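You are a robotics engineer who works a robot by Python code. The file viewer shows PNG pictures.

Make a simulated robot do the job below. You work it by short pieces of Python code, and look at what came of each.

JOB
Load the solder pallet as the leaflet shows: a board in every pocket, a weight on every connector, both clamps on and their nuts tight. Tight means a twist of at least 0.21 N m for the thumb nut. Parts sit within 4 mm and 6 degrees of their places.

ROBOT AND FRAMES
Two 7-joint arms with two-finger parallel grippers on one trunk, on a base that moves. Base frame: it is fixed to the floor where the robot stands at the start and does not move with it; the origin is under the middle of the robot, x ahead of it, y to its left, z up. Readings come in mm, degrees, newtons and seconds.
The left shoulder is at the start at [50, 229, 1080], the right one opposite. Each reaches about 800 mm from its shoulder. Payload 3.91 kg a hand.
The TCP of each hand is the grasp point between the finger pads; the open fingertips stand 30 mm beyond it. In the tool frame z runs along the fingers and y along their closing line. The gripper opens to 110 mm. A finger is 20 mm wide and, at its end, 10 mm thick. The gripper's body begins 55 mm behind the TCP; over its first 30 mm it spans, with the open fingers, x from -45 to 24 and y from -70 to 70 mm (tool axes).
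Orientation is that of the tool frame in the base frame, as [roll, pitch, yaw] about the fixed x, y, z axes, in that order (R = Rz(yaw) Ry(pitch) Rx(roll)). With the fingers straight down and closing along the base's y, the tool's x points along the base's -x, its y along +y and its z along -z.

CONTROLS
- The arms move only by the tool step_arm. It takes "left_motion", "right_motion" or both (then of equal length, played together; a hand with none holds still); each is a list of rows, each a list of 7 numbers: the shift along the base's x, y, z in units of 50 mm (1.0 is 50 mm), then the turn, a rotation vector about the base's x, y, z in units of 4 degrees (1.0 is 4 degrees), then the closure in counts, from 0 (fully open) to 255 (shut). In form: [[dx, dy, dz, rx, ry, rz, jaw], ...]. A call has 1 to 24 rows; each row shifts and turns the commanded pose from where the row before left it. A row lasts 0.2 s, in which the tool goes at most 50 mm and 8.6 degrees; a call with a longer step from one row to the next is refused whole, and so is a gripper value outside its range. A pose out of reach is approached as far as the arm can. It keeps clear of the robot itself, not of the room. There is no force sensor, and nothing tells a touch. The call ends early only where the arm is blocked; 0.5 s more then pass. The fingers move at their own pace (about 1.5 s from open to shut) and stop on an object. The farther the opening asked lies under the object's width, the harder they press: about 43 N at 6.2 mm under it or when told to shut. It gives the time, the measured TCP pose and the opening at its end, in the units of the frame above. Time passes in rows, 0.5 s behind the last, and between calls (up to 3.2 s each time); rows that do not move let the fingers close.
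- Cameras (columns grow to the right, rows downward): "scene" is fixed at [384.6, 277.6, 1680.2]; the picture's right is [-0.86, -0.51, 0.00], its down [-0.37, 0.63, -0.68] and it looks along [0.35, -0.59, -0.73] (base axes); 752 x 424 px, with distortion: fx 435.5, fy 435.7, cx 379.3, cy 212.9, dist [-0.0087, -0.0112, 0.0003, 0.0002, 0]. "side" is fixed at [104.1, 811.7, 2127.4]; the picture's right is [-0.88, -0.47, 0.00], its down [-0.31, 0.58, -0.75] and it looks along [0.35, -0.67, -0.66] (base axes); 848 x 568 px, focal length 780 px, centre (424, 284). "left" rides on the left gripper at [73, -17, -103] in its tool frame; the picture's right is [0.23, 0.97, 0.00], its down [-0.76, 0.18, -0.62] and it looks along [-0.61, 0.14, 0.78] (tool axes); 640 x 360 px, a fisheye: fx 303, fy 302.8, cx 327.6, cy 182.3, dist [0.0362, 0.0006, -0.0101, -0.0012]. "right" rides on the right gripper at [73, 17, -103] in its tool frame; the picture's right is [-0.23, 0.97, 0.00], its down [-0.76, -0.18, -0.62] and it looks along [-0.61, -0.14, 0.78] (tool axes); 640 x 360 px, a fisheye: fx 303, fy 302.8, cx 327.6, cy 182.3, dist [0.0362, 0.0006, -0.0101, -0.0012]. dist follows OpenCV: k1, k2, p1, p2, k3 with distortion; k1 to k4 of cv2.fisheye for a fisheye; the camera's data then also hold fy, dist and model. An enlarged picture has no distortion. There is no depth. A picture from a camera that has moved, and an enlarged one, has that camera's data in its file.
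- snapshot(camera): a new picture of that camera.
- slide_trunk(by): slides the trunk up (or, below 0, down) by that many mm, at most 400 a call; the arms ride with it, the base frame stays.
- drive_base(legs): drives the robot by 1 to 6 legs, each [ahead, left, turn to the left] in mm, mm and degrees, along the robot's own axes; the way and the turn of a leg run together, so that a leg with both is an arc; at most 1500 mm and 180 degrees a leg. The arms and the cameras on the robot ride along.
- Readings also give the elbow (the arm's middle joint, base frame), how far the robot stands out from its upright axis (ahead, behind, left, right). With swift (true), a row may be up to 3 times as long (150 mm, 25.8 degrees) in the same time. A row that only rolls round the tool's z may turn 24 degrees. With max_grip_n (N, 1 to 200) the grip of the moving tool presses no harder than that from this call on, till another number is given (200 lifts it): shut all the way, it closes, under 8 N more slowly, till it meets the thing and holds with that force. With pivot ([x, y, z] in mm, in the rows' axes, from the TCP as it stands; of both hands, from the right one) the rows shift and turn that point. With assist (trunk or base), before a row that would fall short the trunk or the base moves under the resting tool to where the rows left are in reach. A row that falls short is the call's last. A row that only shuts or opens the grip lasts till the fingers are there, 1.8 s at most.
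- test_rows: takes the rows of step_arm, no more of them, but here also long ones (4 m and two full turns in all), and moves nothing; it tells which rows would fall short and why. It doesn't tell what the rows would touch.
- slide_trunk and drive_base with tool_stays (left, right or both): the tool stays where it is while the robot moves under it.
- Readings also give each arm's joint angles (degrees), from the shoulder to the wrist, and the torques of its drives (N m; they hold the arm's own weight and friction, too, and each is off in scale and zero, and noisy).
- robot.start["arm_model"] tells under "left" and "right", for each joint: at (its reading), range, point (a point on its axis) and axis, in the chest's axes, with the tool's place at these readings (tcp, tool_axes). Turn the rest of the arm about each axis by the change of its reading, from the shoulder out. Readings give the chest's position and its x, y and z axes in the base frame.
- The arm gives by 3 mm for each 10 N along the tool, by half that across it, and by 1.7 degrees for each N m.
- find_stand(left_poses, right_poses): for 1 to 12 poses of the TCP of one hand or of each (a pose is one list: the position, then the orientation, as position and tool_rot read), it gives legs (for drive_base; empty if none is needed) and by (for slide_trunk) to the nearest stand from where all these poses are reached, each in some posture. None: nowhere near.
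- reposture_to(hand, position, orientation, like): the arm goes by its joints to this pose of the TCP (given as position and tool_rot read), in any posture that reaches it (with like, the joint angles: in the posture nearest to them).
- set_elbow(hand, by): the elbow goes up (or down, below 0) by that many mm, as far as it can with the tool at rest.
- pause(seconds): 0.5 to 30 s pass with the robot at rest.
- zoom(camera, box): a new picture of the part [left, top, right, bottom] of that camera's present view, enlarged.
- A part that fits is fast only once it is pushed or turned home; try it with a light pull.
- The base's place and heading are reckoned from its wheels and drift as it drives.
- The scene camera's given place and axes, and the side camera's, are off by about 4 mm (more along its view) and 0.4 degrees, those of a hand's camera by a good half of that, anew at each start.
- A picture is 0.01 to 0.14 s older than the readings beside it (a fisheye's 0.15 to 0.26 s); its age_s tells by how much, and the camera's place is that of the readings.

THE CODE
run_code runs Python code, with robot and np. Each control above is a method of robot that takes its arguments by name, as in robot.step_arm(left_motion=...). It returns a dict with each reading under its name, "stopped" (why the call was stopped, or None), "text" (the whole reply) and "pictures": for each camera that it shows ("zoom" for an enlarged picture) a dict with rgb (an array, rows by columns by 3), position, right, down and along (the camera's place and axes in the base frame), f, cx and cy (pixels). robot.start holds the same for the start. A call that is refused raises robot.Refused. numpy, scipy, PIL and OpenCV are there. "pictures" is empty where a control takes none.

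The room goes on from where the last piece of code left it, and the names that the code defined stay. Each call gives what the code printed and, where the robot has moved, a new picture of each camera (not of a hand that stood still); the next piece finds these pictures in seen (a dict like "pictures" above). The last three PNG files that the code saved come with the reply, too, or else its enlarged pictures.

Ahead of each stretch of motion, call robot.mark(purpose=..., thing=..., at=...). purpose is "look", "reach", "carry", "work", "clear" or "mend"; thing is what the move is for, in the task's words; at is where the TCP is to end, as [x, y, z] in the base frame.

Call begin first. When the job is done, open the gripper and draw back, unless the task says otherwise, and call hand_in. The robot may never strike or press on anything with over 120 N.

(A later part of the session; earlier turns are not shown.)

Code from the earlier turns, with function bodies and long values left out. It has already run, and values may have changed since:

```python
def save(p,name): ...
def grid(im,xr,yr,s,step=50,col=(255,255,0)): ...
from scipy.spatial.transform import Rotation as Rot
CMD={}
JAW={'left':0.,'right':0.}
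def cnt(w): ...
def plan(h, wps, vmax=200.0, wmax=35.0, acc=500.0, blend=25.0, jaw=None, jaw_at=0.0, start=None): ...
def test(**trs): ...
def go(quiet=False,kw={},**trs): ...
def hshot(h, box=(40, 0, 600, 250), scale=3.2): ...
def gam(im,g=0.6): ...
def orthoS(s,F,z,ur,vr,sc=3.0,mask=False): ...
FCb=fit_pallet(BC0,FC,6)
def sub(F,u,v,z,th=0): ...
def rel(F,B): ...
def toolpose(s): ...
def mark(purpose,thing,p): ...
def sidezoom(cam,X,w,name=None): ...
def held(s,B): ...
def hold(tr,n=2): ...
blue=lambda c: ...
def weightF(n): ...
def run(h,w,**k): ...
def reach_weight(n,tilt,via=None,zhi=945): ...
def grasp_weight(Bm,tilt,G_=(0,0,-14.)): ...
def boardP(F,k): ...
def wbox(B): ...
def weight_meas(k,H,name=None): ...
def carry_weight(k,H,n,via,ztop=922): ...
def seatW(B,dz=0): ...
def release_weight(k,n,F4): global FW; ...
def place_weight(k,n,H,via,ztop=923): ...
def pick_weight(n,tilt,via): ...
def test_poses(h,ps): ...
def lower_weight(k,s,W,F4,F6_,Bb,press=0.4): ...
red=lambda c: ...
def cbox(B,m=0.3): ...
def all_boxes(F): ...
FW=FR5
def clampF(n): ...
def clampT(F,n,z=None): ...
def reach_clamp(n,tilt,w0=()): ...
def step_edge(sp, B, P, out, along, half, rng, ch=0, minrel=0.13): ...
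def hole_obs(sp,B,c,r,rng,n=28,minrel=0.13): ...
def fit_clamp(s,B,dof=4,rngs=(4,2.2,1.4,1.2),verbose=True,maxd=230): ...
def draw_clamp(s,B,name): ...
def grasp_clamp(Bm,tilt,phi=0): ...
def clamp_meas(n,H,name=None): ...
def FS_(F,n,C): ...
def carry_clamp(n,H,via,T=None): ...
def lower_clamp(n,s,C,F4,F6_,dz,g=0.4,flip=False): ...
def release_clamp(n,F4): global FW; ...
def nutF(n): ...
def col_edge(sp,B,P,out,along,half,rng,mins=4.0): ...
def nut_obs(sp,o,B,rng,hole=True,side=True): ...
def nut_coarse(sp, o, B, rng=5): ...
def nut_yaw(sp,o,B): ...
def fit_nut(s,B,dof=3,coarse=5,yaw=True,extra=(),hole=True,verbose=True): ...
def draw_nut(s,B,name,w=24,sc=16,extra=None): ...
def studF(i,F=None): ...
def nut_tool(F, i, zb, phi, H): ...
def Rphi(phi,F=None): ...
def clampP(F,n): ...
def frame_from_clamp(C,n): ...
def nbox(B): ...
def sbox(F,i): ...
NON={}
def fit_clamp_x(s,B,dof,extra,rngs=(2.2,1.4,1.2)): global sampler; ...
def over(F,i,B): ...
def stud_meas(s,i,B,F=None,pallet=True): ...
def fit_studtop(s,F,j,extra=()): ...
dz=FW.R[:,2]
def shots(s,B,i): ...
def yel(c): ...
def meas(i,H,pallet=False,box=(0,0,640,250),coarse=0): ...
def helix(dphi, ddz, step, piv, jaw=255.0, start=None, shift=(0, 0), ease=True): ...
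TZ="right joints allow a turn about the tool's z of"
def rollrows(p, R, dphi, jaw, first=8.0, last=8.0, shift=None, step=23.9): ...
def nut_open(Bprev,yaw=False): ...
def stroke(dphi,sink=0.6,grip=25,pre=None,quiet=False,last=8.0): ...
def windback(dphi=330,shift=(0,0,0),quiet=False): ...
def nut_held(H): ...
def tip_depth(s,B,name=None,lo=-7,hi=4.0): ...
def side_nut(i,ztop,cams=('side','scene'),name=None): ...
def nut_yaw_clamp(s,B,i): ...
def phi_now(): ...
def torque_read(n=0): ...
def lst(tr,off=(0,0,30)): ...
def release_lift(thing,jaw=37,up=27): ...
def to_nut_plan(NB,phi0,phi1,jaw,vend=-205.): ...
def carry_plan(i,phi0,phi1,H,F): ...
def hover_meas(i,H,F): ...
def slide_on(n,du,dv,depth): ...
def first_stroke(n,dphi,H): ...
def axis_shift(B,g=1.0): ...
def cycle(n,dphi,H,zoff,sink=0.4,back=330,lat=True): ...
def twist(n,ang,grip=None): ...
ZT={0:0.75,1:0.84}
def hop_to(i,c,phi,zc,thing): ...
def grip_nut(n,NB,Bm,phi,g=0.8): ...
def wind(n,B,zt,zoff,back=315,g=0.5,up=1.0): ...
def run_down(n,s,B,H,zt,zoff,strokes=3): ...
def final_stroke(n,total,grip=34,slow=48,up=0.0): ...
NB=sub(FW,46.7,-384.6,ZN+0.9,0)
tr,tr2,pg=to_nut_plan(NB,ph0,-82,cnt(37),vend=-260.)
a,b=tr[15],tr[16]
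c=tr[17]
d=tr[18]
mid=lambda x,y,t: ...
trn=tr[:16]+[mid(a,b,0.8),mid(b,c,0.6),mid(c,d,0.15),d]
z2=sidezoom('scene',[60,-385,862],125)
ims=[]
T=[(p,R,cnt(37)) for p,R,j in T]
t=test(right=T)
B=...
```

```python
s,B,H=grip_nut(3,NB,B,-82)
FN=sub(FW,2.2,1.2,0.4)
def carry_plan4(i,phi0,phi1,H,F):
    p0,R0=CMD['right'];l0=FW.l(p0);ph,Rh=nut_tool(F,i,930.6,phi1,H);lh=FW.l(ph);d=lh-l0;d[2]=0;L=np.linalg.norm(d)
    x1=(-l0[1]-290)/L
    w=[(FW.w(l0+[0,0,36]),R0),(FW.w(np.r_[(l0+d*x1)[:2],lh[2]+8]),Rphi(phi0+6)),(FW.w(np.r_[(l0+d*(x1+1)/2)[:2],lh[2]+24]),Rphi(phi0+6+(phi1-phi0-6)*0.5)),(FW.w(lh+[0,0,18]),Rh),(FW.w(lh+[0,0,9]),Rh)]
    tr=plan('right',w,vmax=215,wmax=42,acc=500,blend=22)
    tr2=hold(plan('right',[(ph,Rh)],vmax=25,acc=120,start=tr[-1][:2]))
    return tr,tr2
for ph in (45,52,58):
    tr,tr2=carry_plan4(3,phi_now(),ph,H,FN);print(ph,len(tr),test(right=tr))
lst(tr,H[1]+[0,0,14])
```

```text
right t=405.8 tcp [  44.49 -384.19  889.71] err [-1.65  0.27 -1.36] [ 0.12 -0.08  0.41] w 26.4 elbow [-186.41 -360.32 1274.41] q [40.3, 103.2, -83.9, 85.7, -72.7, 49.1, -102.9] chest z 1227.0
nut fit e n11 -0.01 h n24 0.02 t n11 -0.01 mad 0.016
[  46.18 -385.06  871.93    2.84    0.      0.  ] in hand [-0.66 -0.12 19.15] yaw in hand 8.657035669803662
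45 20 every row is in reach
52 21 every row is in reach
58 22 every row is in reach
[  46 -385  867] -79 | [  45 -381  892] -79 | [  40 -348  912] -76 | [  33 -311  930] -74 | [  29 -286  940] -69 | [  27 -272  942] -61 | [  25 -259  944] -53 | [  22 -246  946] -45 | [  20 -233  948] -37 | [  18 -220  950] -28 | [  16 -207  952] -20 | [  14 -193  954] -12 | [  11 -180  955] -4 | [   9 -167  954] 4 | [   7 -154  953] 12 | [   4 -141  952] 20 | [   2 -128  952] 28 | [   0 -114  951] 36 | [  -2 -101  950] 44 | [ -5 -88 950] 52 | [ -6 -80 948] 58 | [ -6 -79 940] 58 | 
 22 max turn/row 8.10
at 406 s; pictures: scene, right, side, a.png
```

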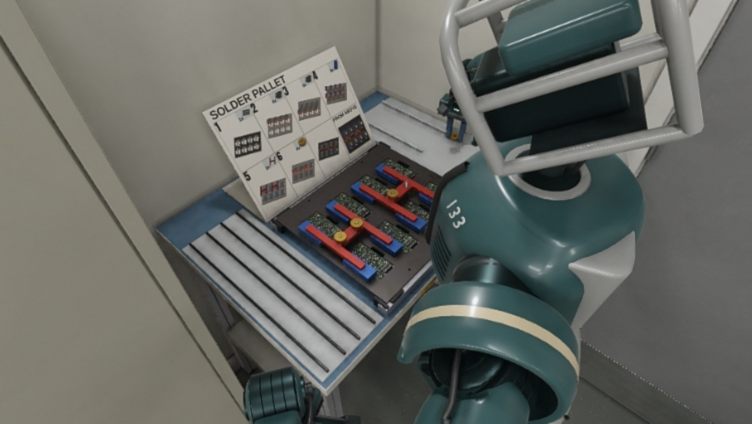

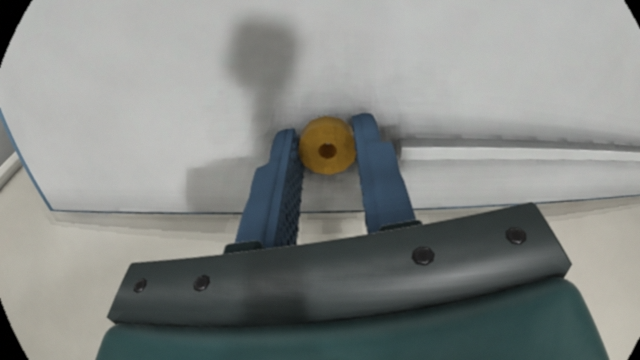

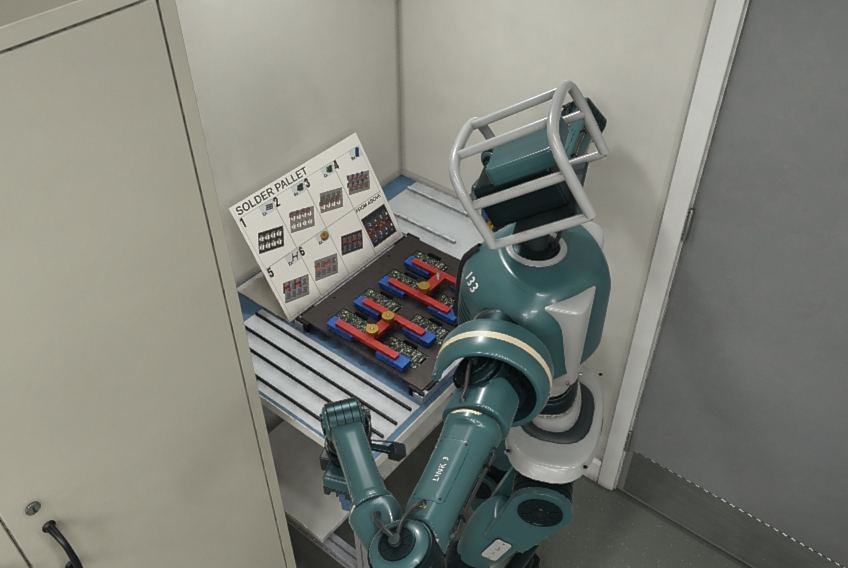

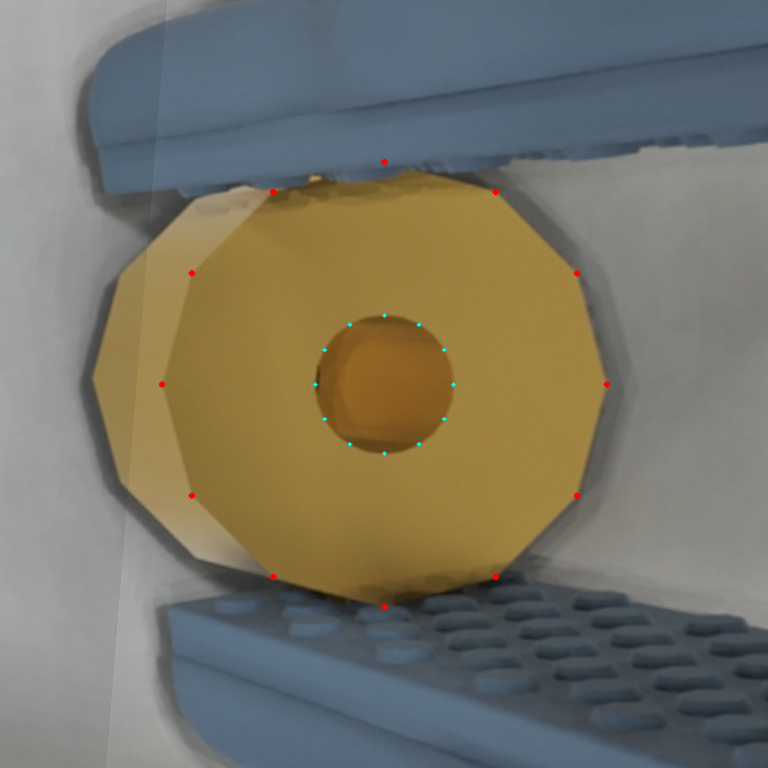

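```python
tr,tr2=carry_plan4(3,phi_now(),50,H,FN)
t=test(right=tr);print(t)
if 'every row' in t and len(tr)<=24:
    mark('carry','thumb nut 4 onto its stud',tr2[-1][0])
    go(right=tr,quiet=True);r=go(right=tr2);print(r[TZ])
    s,B,M=hover_meas(3,H,FN)
    B6=fit_nut(s,B,6,0,False);print('6dof',rel(B,B6),'yaw in hand',np.degrees(np.arctan2(held(s,B)[0][1,0],held(s,B)[0][0,0]))%30)
    shots(s,B,3)
```

```text
every row is in reach
right t=411.6 tcp [ -8.7  -79.49 963.51] err [-1.84  0.14 -0.64] [-0.13 -0.15  0.11] w 26.4 elbow [-135.67 -342.56 1222.41] q [39.7, 89.0, -57.7, 133.9, -103.3, 77.7, -161.9] chest z 1228.9
[330.0, -10.0]
nut fit e n10 -0.00 h n24 -0.00 t n10 -0.00 mad 0.016
nut in hand [-0.58 -0.12 19.08] change [-0.02  0.07  0.07 -0.23  0.    0.  ]
clamp fit L-1/0 n6 0.05 L+1/0 n2 0.16 i-1/0 n10 0.04 o-1/0 n11 -0.01 mad 0.036
clamp fit L-1/0 n6 -0.01 L+1/0 n2 -0.00 i-1/0 n10 -0.00 o-1/0 n11 0.01 mad 0.024
pallet fit n 30 (u 15, v 15) inl 29 mad 0.020 centre [ 759.79 -370.63  880.12] yaw -10.40 tilt [ 0.06 -0.12]
c4 nut over stud (u,v,gap,tilts) [ 0.08 -0.03  1.34 -0.22 -0.37] stud in FW [ -6.4  -79.23 929.72]
c6 nut over stud (u,v,gap,tilts) [ 0.32 -0.02  1.28 -0.09 -0.25] stud in FW [ -6.6  -79.24 929.78]
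p4 nut over stud (u,v,gap,tilts) [ 0.13  0.26  1.29 -0.22 -0.37] stud in FW [ -6.46 -79.52 929.78]
p6 nut over stud (u,v,gap,tilts) [ 0.33  0.09  1.28 -0.09 -0.4 ] stud in FW [ -6.64 -79.38 929.79]
nut fit e n11 -0.01 h n24 -0.00 t n10 -0.00 mad 0.017
6dof [ 0.01  0.04  0.07 -0.05  0.12  0.04] yaw in hand 8.886877789272603
at 412 s; pictures: scene, right, side, a.png
```

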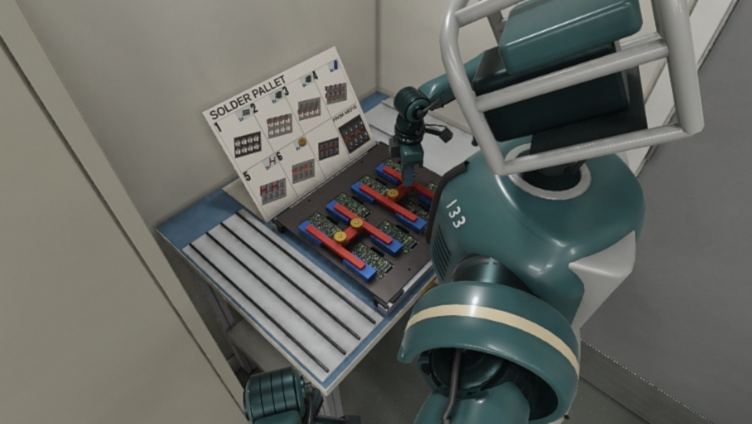

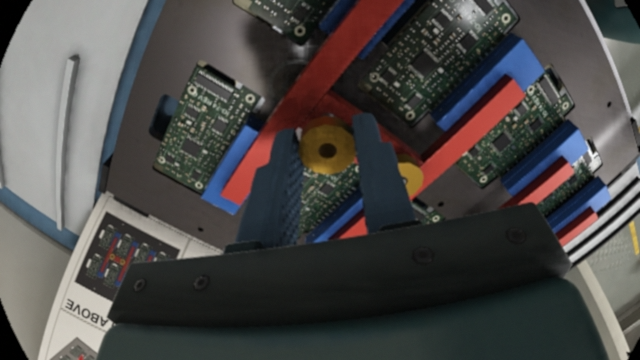

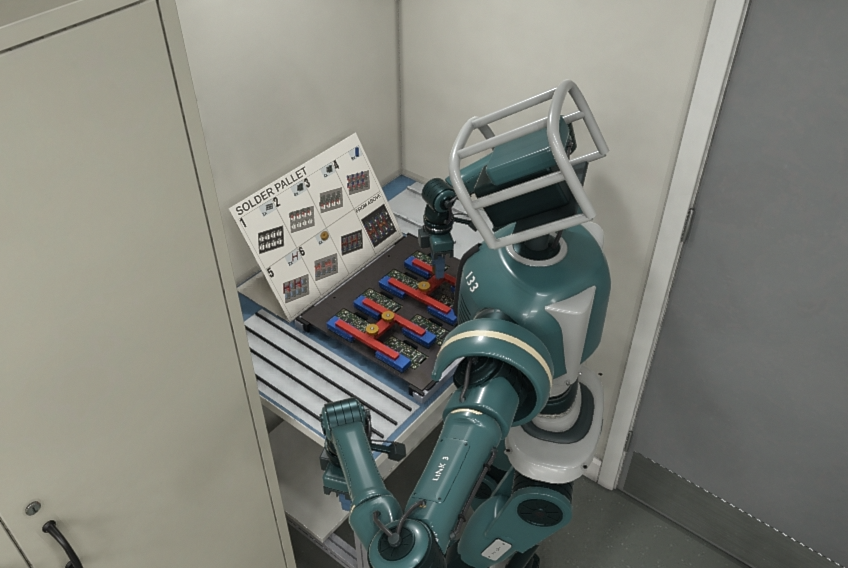

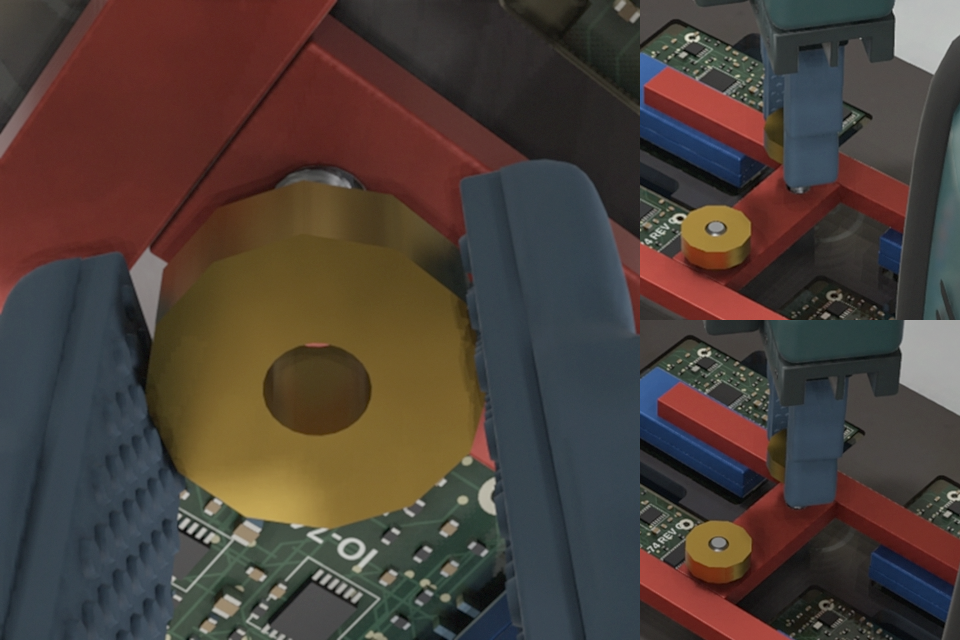

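```python
H=held(s,B)
r=slide_on(3,-0.2,-0.35,12.8)
s,B,H=nut_held(H);zt=tip_depth(s,B);shots(s,B,3)
```

```text
right t=413.1 tcp [ -7.29 -79.94 952.41] err [-0.23  0.04  1.06] [-0.27 -0.17  0.01] w 26.4 elbow [-135.77 -341.46 1218.21] q [38.5, 88.3, -58.7, 133.3, -105.4, 76.4, -161.5] chest z 1229.1
[3.77, 6.38, 3.2, 2.43, 0.44, -0.42, 0.13]
nut fit e n11 0.00 h n24 0.00 t n11 0.00 mad 0.012
nut in FW [ -6.5  -79.69 932.09 130.83  -0.38  -0.34] in hand [-0.55 -0.14 19.26] yaw in hand mod 30: 9.2
stud tip rel. nut top -4.36 sideways 0.02 n 21 mad 0.010
at 413 s; pictures: scene, right, side, a.png
```

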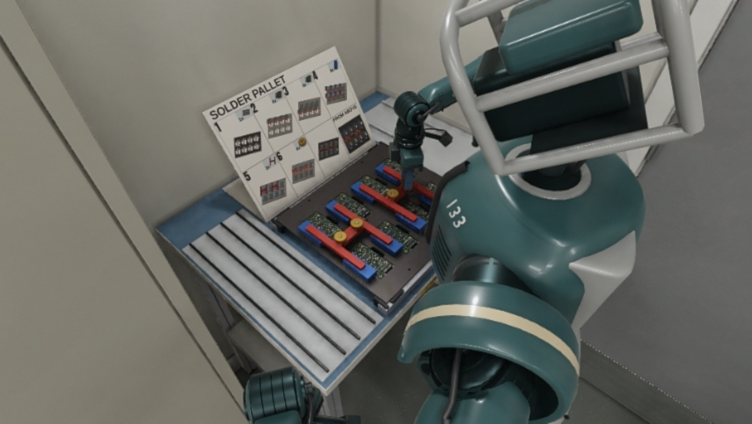

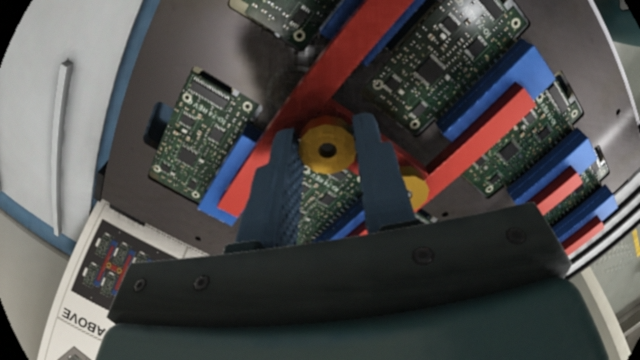

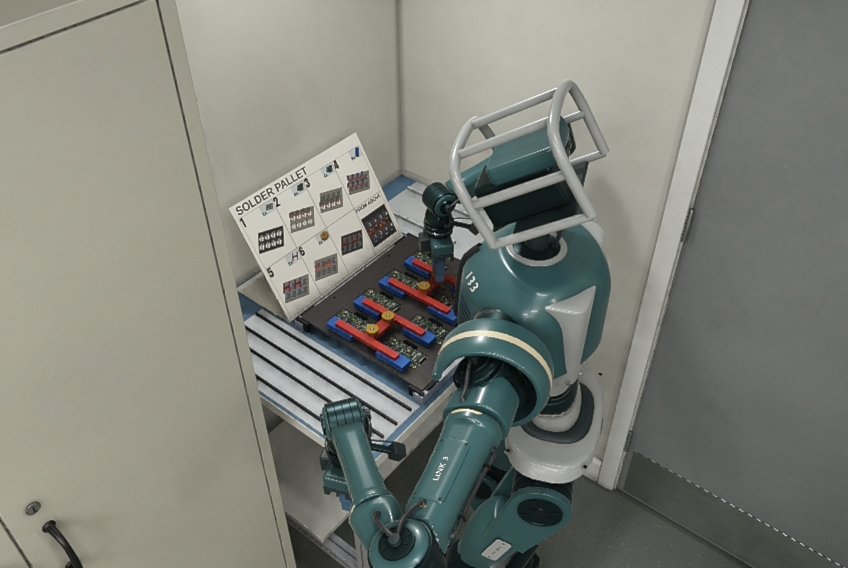

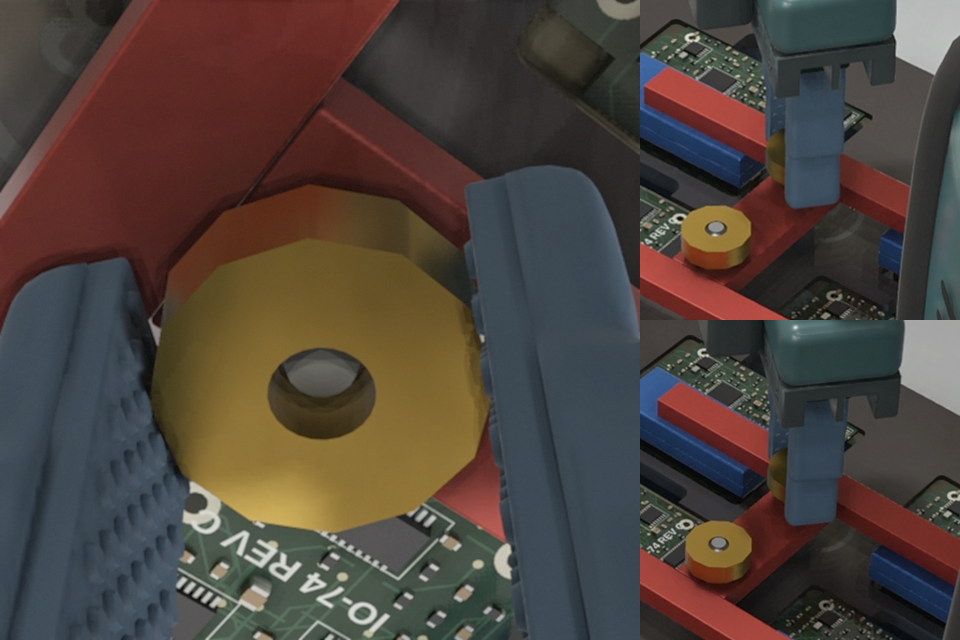

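```python
r=first_stroke(3,326,H)
s,B,H=nut_held(H);zt=tip_depth(s,B)
yh=np.degrees(np.arctan2(H[0][1,0],H[0][0,0]))%30
back=315+float(np.clip(22.5-yh,0,14));print('wind back',back)
s,B,H=wind(3,B,zt,1.2,back=back,g=1.0,up=1.0);z1=tip_depth(s,B)
if z1 is not None and abs(z1-zt)<0.25 and abs(zt+3.23)<0.3:
    for k in range(3):
        s,B,H,zt2=cycle(3,315,H,1.2)
        if abs(zt2-zt-1.094)>0.2: print('unexpected advance',zt2-zt);break
        zt=zt2
        s,B,H=wind(3,B,zt,1.2)
zt=tip_depth(s,B);shots(s,B,3)
```

```text
right t=416.8 tcp [ -8.18 -80.1  950.81] err [-1.38  0.08  0.36] [0.01 0.1  0.21] w 26.3 elbow [-137.94 -341.85 1216.31] q [30.2, 88.2, -50.4, 133.0, -105.3, 76.4, 163.9] chest z 1228.9
[0.0, -330.0]
j7 torque 0.17 wrist give 0.21 deg opening 26.3
nut fit e n10 -0.00 h n24 0.01 t n10 -0.00 mad 0.012
nut in FW [ -6.61 -79.56 931.24 164.45  -0.01  -0.22] in hand [-0.63 -0.15 19.21] yaw in hand mod 30: 9.8
stud tip rel. nut top -3.17 sideways -0.01 n 21 mad 0.011
wind back 327.7383106475301
torques [4.92, 7.51, 4.65, 1.54, -0.02, -0.02, 0.09] [330.0, 0.0]
nut fit e n20 -0.01 h n24 0.01 t n15 -0.00 mad 0.010
nut in FW [ -6.5  -79.99 933.37 167.68   0.     0.  ] in hand [ 0.35 -0.33 17.  ] yaw in hand mod 30: 4.4
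stud tip rel. nut top -3.15 sideways -0.01 n 21 mad 0.010
torques [5.12, 8.03, 4.47, 1.77, -0.07, -0.11, 0.14] [20.0, -320.0]
j7 torque 0.14 wrist give 0.37 deg opening 25.3
nut fit e n9 -0.01 h n24 -0.00 t n10 0.02 mad 0.011
nut in FW [  -6.45  -79.73  932.9  -150.81    0.08   -0.04] in hand [ 0.27 -0.14 17.07] yaw in hand mod 30: 7.8
stud tip rel. nut top -2.07 sideways 0.01 n 21 mad 0.012
torques [5.33, 8.95, 4.73, 1.52, 0.08, -0.1, 0.1] [330.0, 0.0]
nut fit e n21 0.00 h n24 0.00 t n14 -0.01 mad 0.009
nut in FW [  -6.8   -79.68  932.38 -148.1     0.      0.  ] in hand [ 0.23  0.14 16.89] yaw in hand mod 30: 20.3
torques [7.32, 10.47, 5.94, 2.19, -0.05, 0.08, 0.15] [20.0, -320.0]
j7 torque 0.15 wrist give 0.27 deg opening 25.2
nut fit e n9 0.00 h n24 -0.00 t n10 0.00 mad 0.005
nut in FW [  -6.45  -79.81  931.83 -105.85    0.02    0.01] in hand [ 0.21 -0.11 17.04] yaw in hand mod 30: 22.8
stud tip rel. nut top -0.92 sideways 0.01 n 21 mad 0.009
torques [5.08, 8.18, 4.56, 2.0, -0.06, -0.05, 0.15] [330.0, 0.0]
nut fit e n18 0.00 h n24 -0.00 t n14 -0.01 mad 0.008
nut in FW [  -6.53  -80.12  930.61 -105.86    0.      0.  ] in hand [ 0.41 -0.2  17.5 ] yaw in hand mod 30: 7.9
torques [7.26, 10.69, 5.92, 2.41, -0.09, 0.05, 0.15] [20.0, -320.0]
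j7 torque 0.15 wrist give 0.47 deg opening 25.2
nut fit e n9 0.00 h n24 0.00 t n10 -0.00 mad 0.006
nut in FW [ -6.34 -80.04 931.06 -60.87  -0.05  -0.08] in hand [ 0.41 -0.13 16.65] yaw in hand mod 30: 8.0
stud tip rel. nut top 0.17 sideways 0.01 n 21 mad 0.011
torques [4.6, 8.72, 4.49, 1.68, -0.1, -0.08, 0.1] [330.0, 0.0]
nut fit e n19 -0.00 h n24 -0.00 t n15 -0.00 mad 0.007
nut in FW [ -6.51 -80.03 929.3  -60.81   0.     0.  ] in hand [ 0.22 -0.07 17.74] yaw in hand mod 30: 22.8
stud tip rel. nut top 0.15 sideways 0.00 n 21 mad 0.009
at 447 s; pictures: scene, right, side, a.png
```

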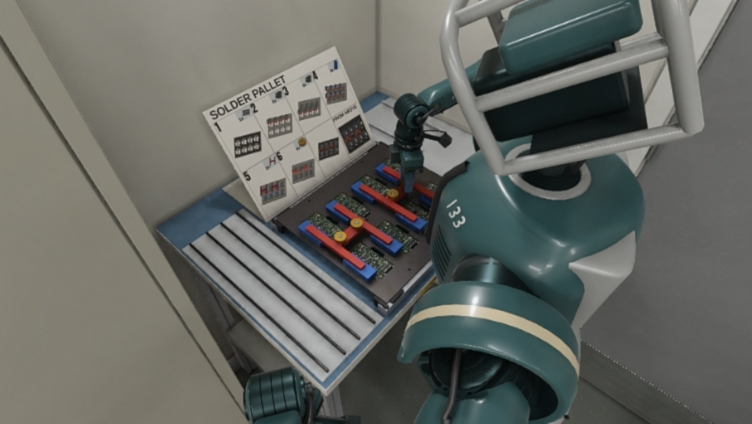

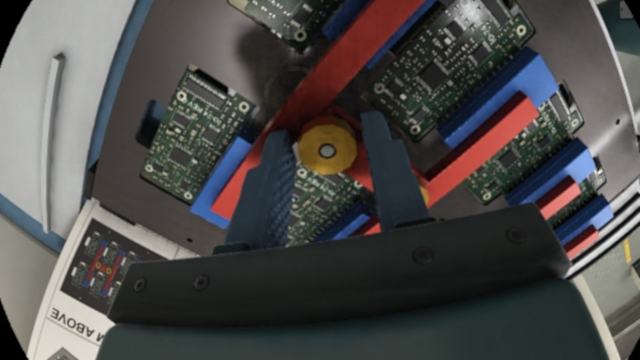

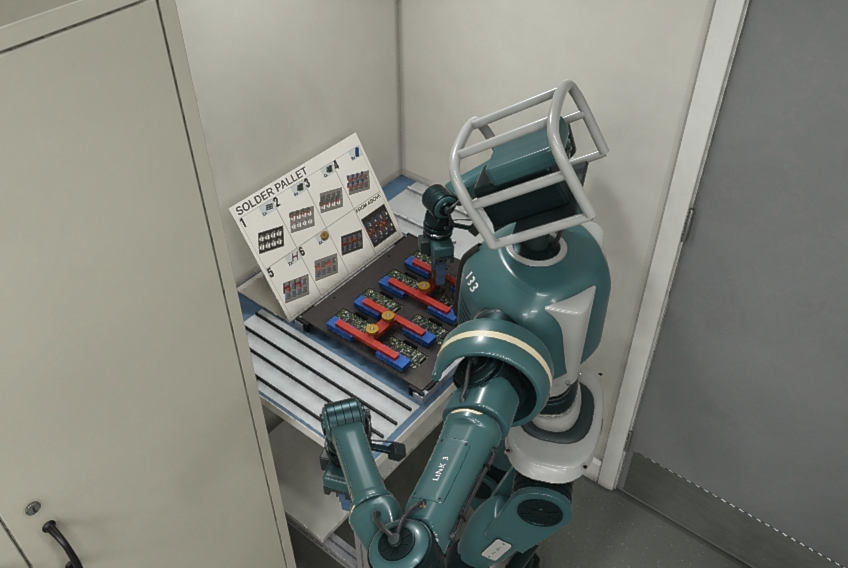

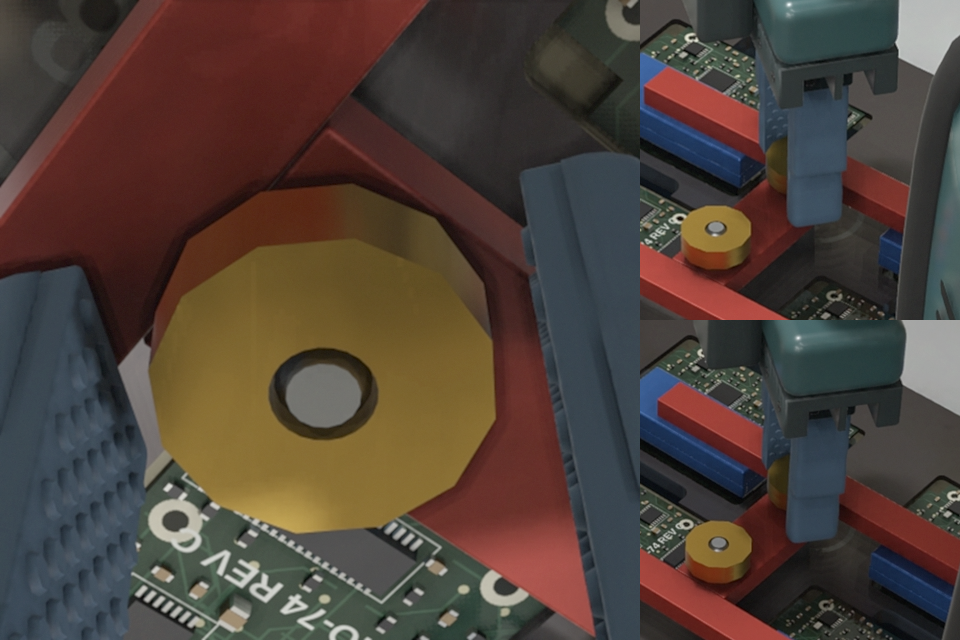

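```python
r=final_stroke(3,194,grip=32,up=0.9,slow=56)
s,B,H=nut_held((H[0],np.array([0.3,-0.1,18.2])));zt=tip_depth(s,B,lo=-1);shots(s,B,3)
```

```text
right t=451.2 tcp [ -6.75 -79.03 946.01] err [-0.33  0.85 -1.62] [-0.26  0.17  0.87] w 26.0 elbow [-137.05 -342.81 1202.71] q [12.9, 85.8, -33.0, 132.4, -106.8, 78.5, 29.2] chest z 1228.9
j7 torque 0.46 wrist give 0.87 deg opening 26.0
nut fit e n5 0.01 h n9 -0.02 mad 0.109
nut in FW [-121.43 -133.65  734.14   73.34    0.03    0.22] in hand [-122.52  -29.8   214.01] yaw in hand mod 30: 25.3
tip not found
at 451 s; pictures: scene, right, side, a.png
```

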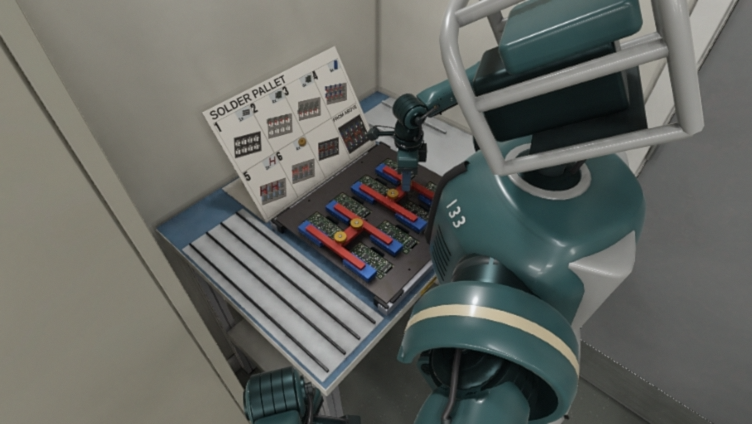

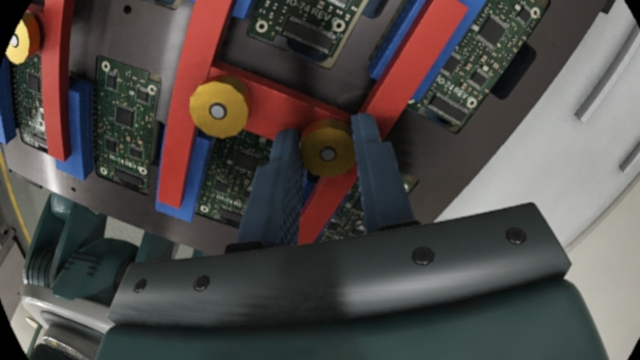

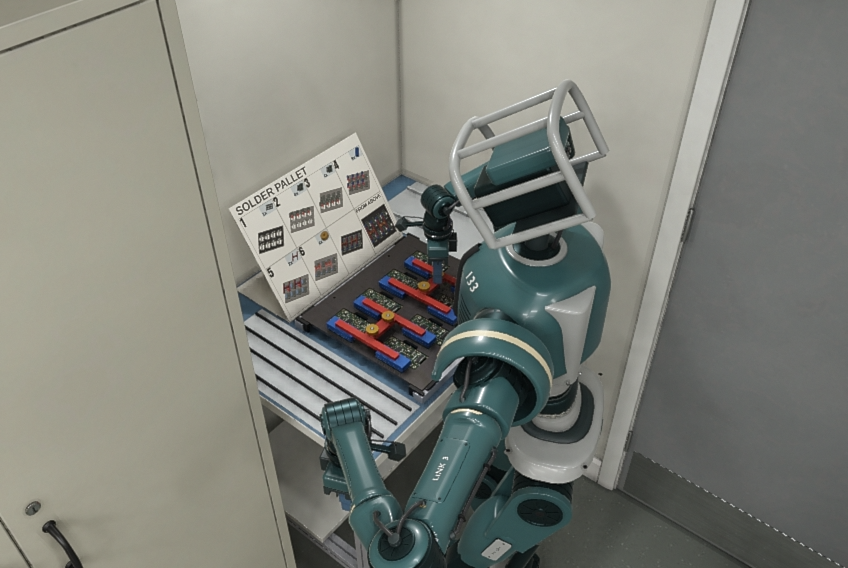

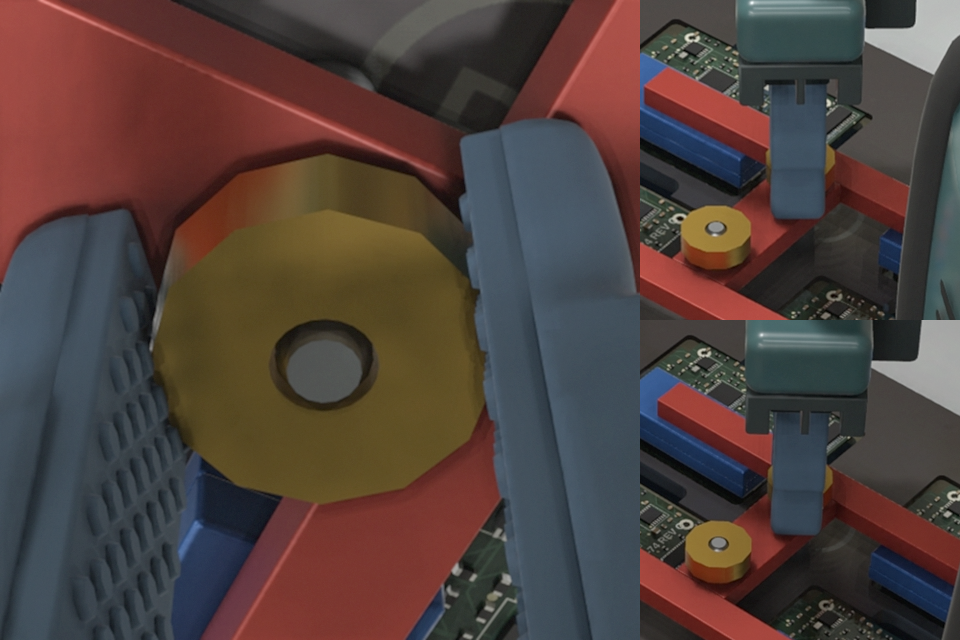

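```python
p,R=toolpose(s);l=FW.l(p)
B=fit_nut(s,sub(FW,l[0],l[1],l[2]-17.5,0),3,4,True);B=fit_nut(s,B,4,0,True);H=held(s,B);print(rel(FW,B),H[1],np.degrees(np.arctan2(H[0][1,0],H[0][0,0]))%30)
zt=tip_depth(s,B,lo=-1);draw_nut(s,B,'a.png')
s2=hshot('right',box=(130,30,330,180),scale=5)
b=fit_nut(s2,sub(FW,-6.0,-25.4,929.5,53),4,3,True);print('nut 3',rel(FW,b));tip_depth(s2,b,lo=-1)
```

```text
nut fit e n10 -0.03 h n23 0.00 t n9 -0.03 mad 0.021
nut fit e n10 -0.00 h n23 0.01 t n10 -0.00 mad 0.011
[ -7.62 -80.74 929.86  -5.86   0.     0.  ] [-1.4  -0.08 17.78] 14.511974869122547
stud tip rel. nut top 0.76 sideways 0.02 n 21 mad 0.007
nut fit e n21 -0.00 h n24 0.00 t n15 -0.00 mad 0.006
nut 3 [ -7.23 -27.16 930.07  53.17   0.     0.  ]
stud tip rel. nut top 0.88 sideways 0.02 n 21 mad 0.011
at 451 s; pictures: a.png
```

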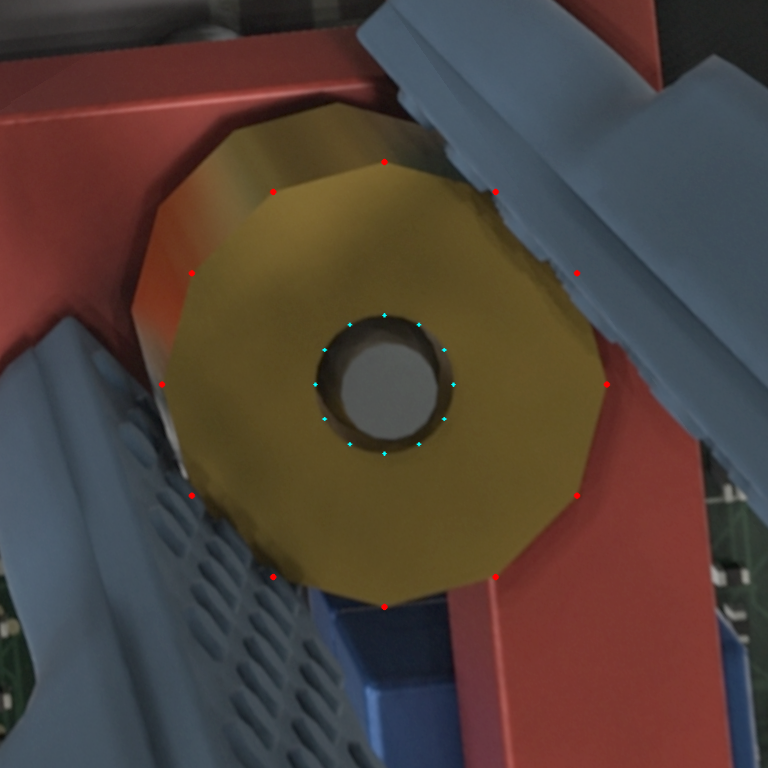

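```python
NON[3]=926.82;ZT[3]=0.77;print(phi_now())
tr=hop_to(2,(-6.2,-25.6),-149.4,947.4,'');lst(tr);t=test(right=tr);print(t)
if 'every row' in t:
    mark('reach','thumb nut 3, to check that it is still tight',tr[-1][0])
    r=go(right=tr);torque_read()
    s,B,H=nut_open(sub(FW,-6.2,-25.6,928.8,53),True);zt=tip_depth(s,B,lo=-1);shots(s,B,2)
```

```text
-142.26168935246966
[ -6 -80 918] -142 | [ -6 -80 924] -142 | [ -6 -76 940] -143 | [ -6 -56 942] -145 | [ -6 -34 941] -148 | [ -6 -26 930] -149 | [ -6 -26 923] -149 | [ -6 -26 922] -149 | [ -6 -26 919] -149 | [ -6 -26 917] -149 | [ -6 -26 917] -149 | 
 11 max turn/row 2.90
every row is in reach
right t=453.8 tcp [ -8.67 -25.41 945.61] err [-2.47  0.19 -1.79] [-0.05  0.09  0.11] w 36.2 elbow [-112.03 -307.15 1121.41] q [20.2, 68.8, -34.5, 132.2, -113.1, 94.3, 42.6] chest z 1228.9
j7 torque 0.1 wrist give 0.11 deg opening 36.2
nut fit e n18 -0.00 h n22 0.01 t n14 -0.00 mad 0.014
nut in FW [ -5.8  -26.14 928.54  53.29   0.     0.  ] in hand [ 0.13  0.64 18.86] yaw in hand mod 30: 7.5
stud tip rel. nut top 0.88 sideways 0.02 n 21 mad 0.009
at 454 s; pictures: scene, right, side, a.png
```

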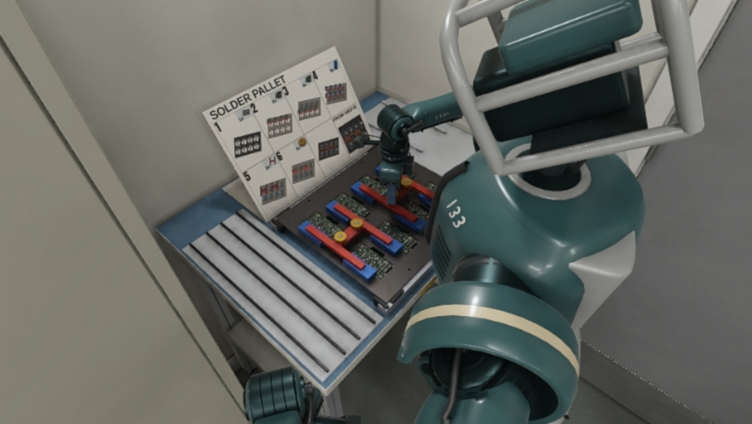

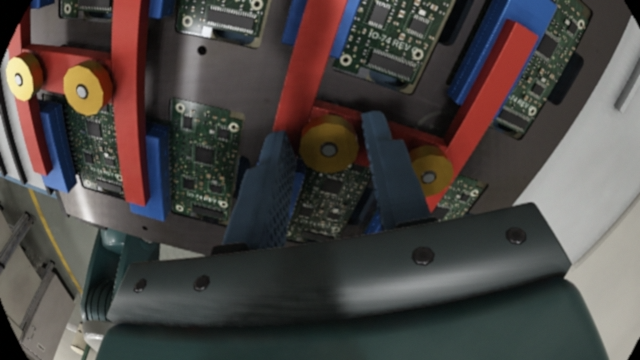

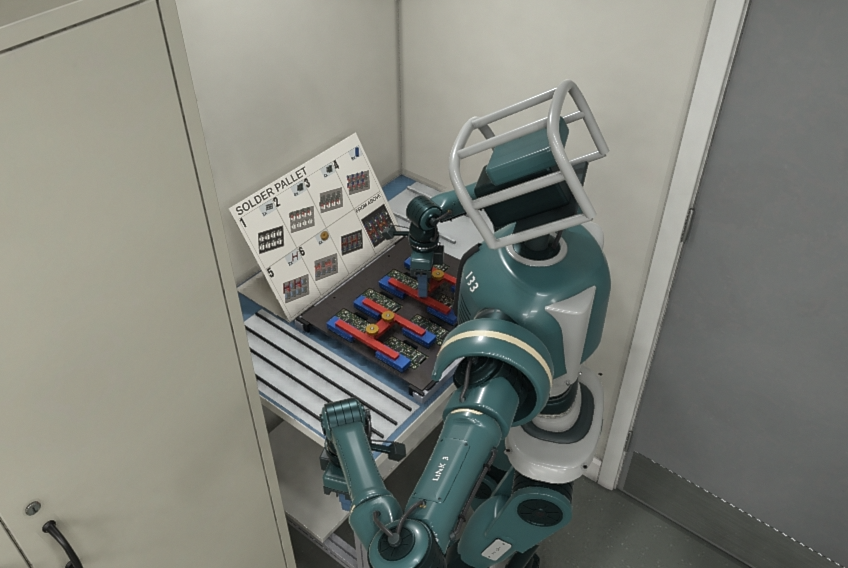

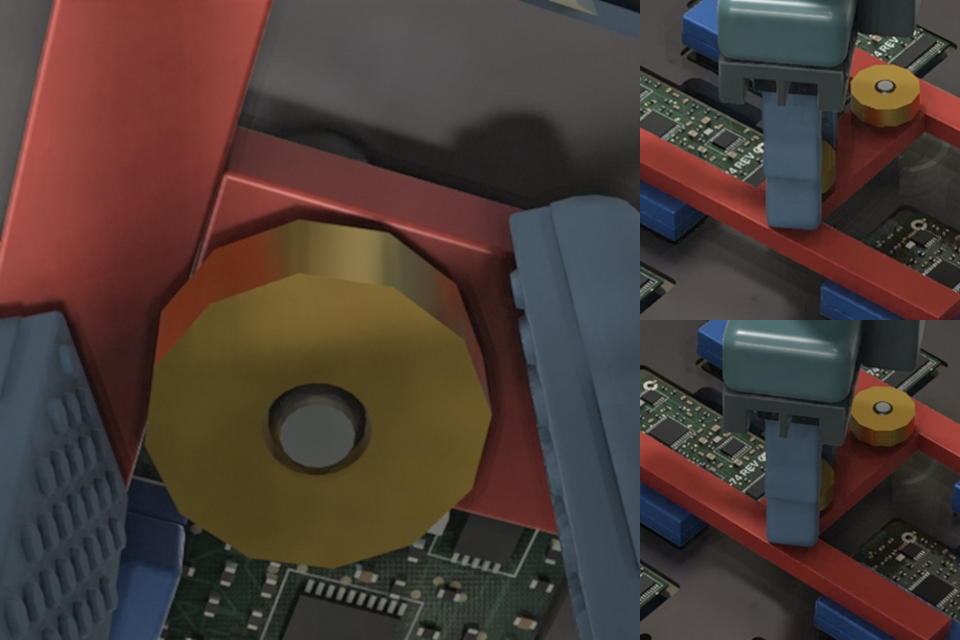

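```python
y0=rel(FW,B)[3]
p0,R0=CMD['right'];p1=p0+FW.R@np.array([0.3,-0.4,-0.3])
tr=hold([(p1,R0,JAW['right']),(p1,R0,255.),(p1,Rot.from_rotvec(dz*np.radians(-3)).as_matrix()@R0,255.)],1)
mark('work','check that thumb nut 3 is tight',p1)
r=go(right=tr,kw={'max_grip_n':34});torque_read()
p,R=toolpose(s3:=hshot('right',box=(230,40,430,230),scale=5));s=s3;l=FW.l(p)
B=fit_nut(s,sub(FW,l[0],l[1],l[2]-18.3,y0),3,3,True);B=fit_nut(s,B,4,0,True);H=held(s,B);print(rel(FW,B),H[1],np.degrees(np.arctan2(H[0][1,0],H[0][0,0]))%30)
zt=tip_depth(s,B,lo=-1);print('nut turned',(rel(FW,B)[3]-y0+22)%30-22);shots(s,B,2)
```

```text
right t=455.1 tcp [ -7.08 -25.22 945.41] err [-1.18  0.78 -1.69] [-0.22 -0.01  1.61] w 25.2 elbow [-113.55 -305.5  1120.91] q [20.3, 68.6, -34.4, 132.1, -113.3, 94.6, 44.2] chest z 1229.0
j7 torque 0.61 wrist give 1.61 deg opening 25.2
nut fit e n9 0.02 h n22 0.02 t n10 0.02 mad 0.023
nut fit e n9 -0.00 h n22 0.01 t n10 -0.00 mad 0.019
[ -6.25 -26.11 929.01  51.01   0.     0.  ] [-0.32 -0.11 18.09] 8.131697365318718
stud tip rel. nut top 0.87 sideways 0.03 n 21 mad 0.009
nut turned -2.2815926616633533
at 455 s; pictures: scene, right, side, a.png
```

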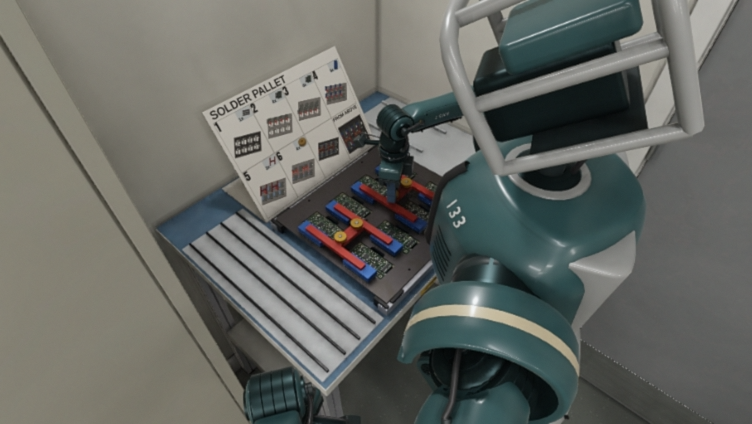

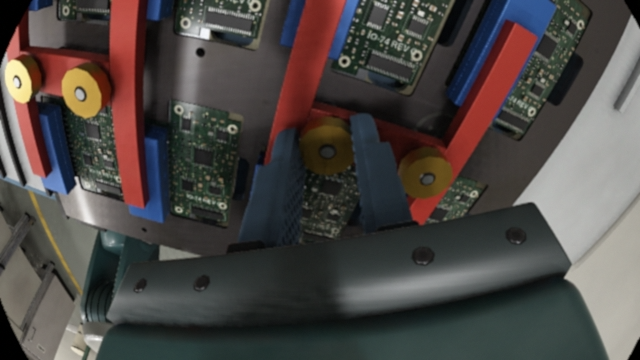

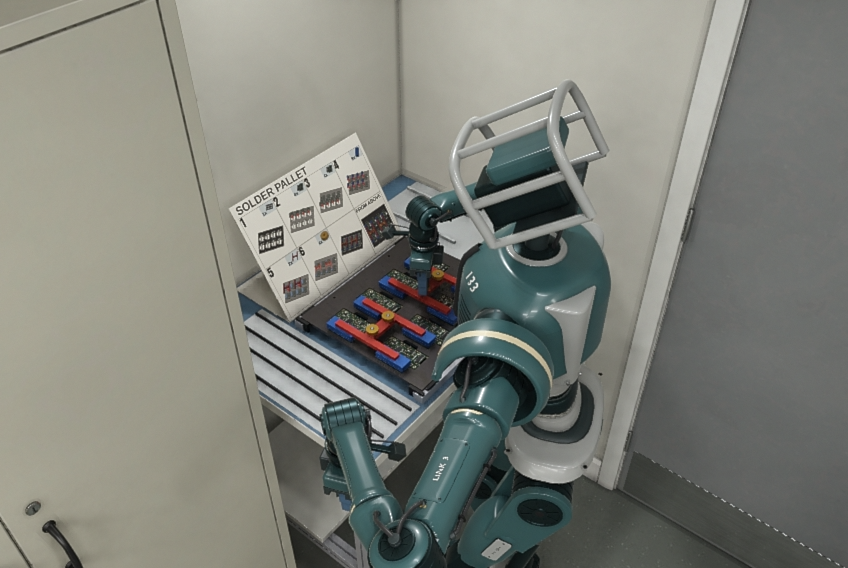

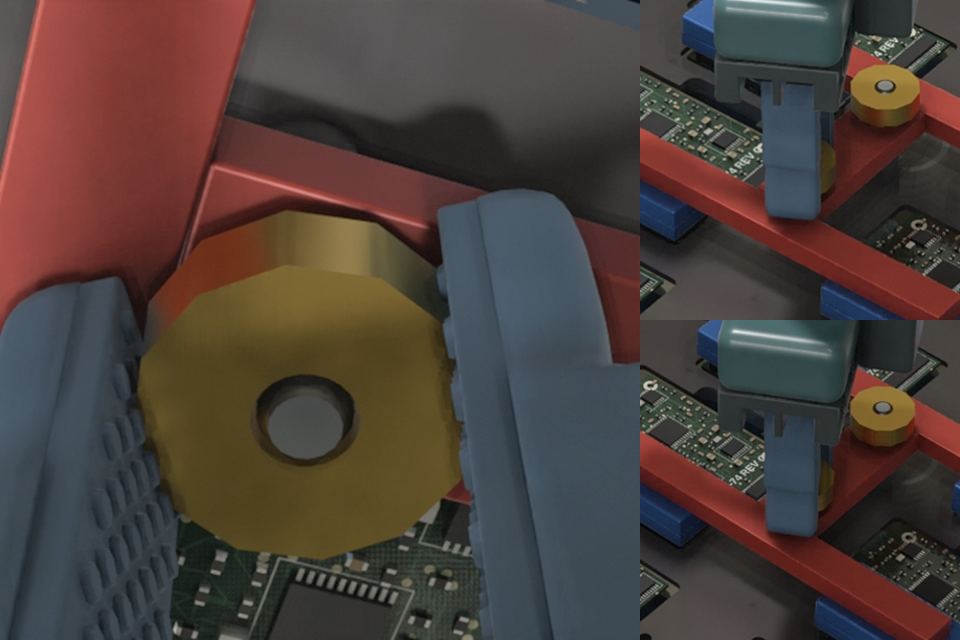

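```python
p0,R0=CMD['right'];l0=FW.l(p0)
pe=FW.w([-50,-120,1085])
tr=[(p0,R0,cnt(37))]+plan('right',[(FW.w(l0+[0,0,45]),R0),(pe,R0)],vmax=170,acc=400,blend=20,jaw=0.,jaw_at=0.25)
tr=[(p,R,(cnt(37) if j==255. else j)) for p,R,j in tr];tr=hold(tr,2);lst(tr);print([round(t[2]) for t in tr])
t=test(right=tr);print(t)
if 'every row' in t:
    mark('clear','thumb nut 3 and the loaded pallet',pe);r=go(right=tr)
    s=hshot('right',box=(0,0,640,250),scale=3.2)
    im=grid(gam(orthoS(s,FW,895,(-190,170),(-230,260),2.6),0.8),(-190,170),(-230,260),2.6);save(im,'a.png')
    z=sidezoom('side',[-10,30,890],300,'b.png');z=sidezoom('scene',[-10,30,890],240,'c.png')
```

```text
[ -6 -26 917] -152 | [ -6 -26 924] -152 | [ -6 -26 946] -152 | [-11 -36 972] -152 | [-21 -58 994] -152 | [ -31  -79 1015] -152 | [ -41 -101 1036] -152 | [ -48 -115 1050] -152 | [ -50 -120 1055] -152 | [ -50 -120 1055] -152 | [ -50 -120 1055] -152 | 
 11 max turn/row 0.00
[169, 169, 169, 0, 0, 0, 0, 0, 0, 0, 0]
every row is in reach
right t=457.7 tcp [ -52.35 -119.44 1082.91] err [-2.35  0.56 -2.09] [ 0.14 -0.04  0.41] w 110.0 elbow [-226.95 -348.69 1359.81] q [34.3, 119.4, -36.0, 143.1, -73.5, 72.2, 27.4] chest z 1229.3
at 458 s; pictures: scene, right, side, a.png, b.png, c.png
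```

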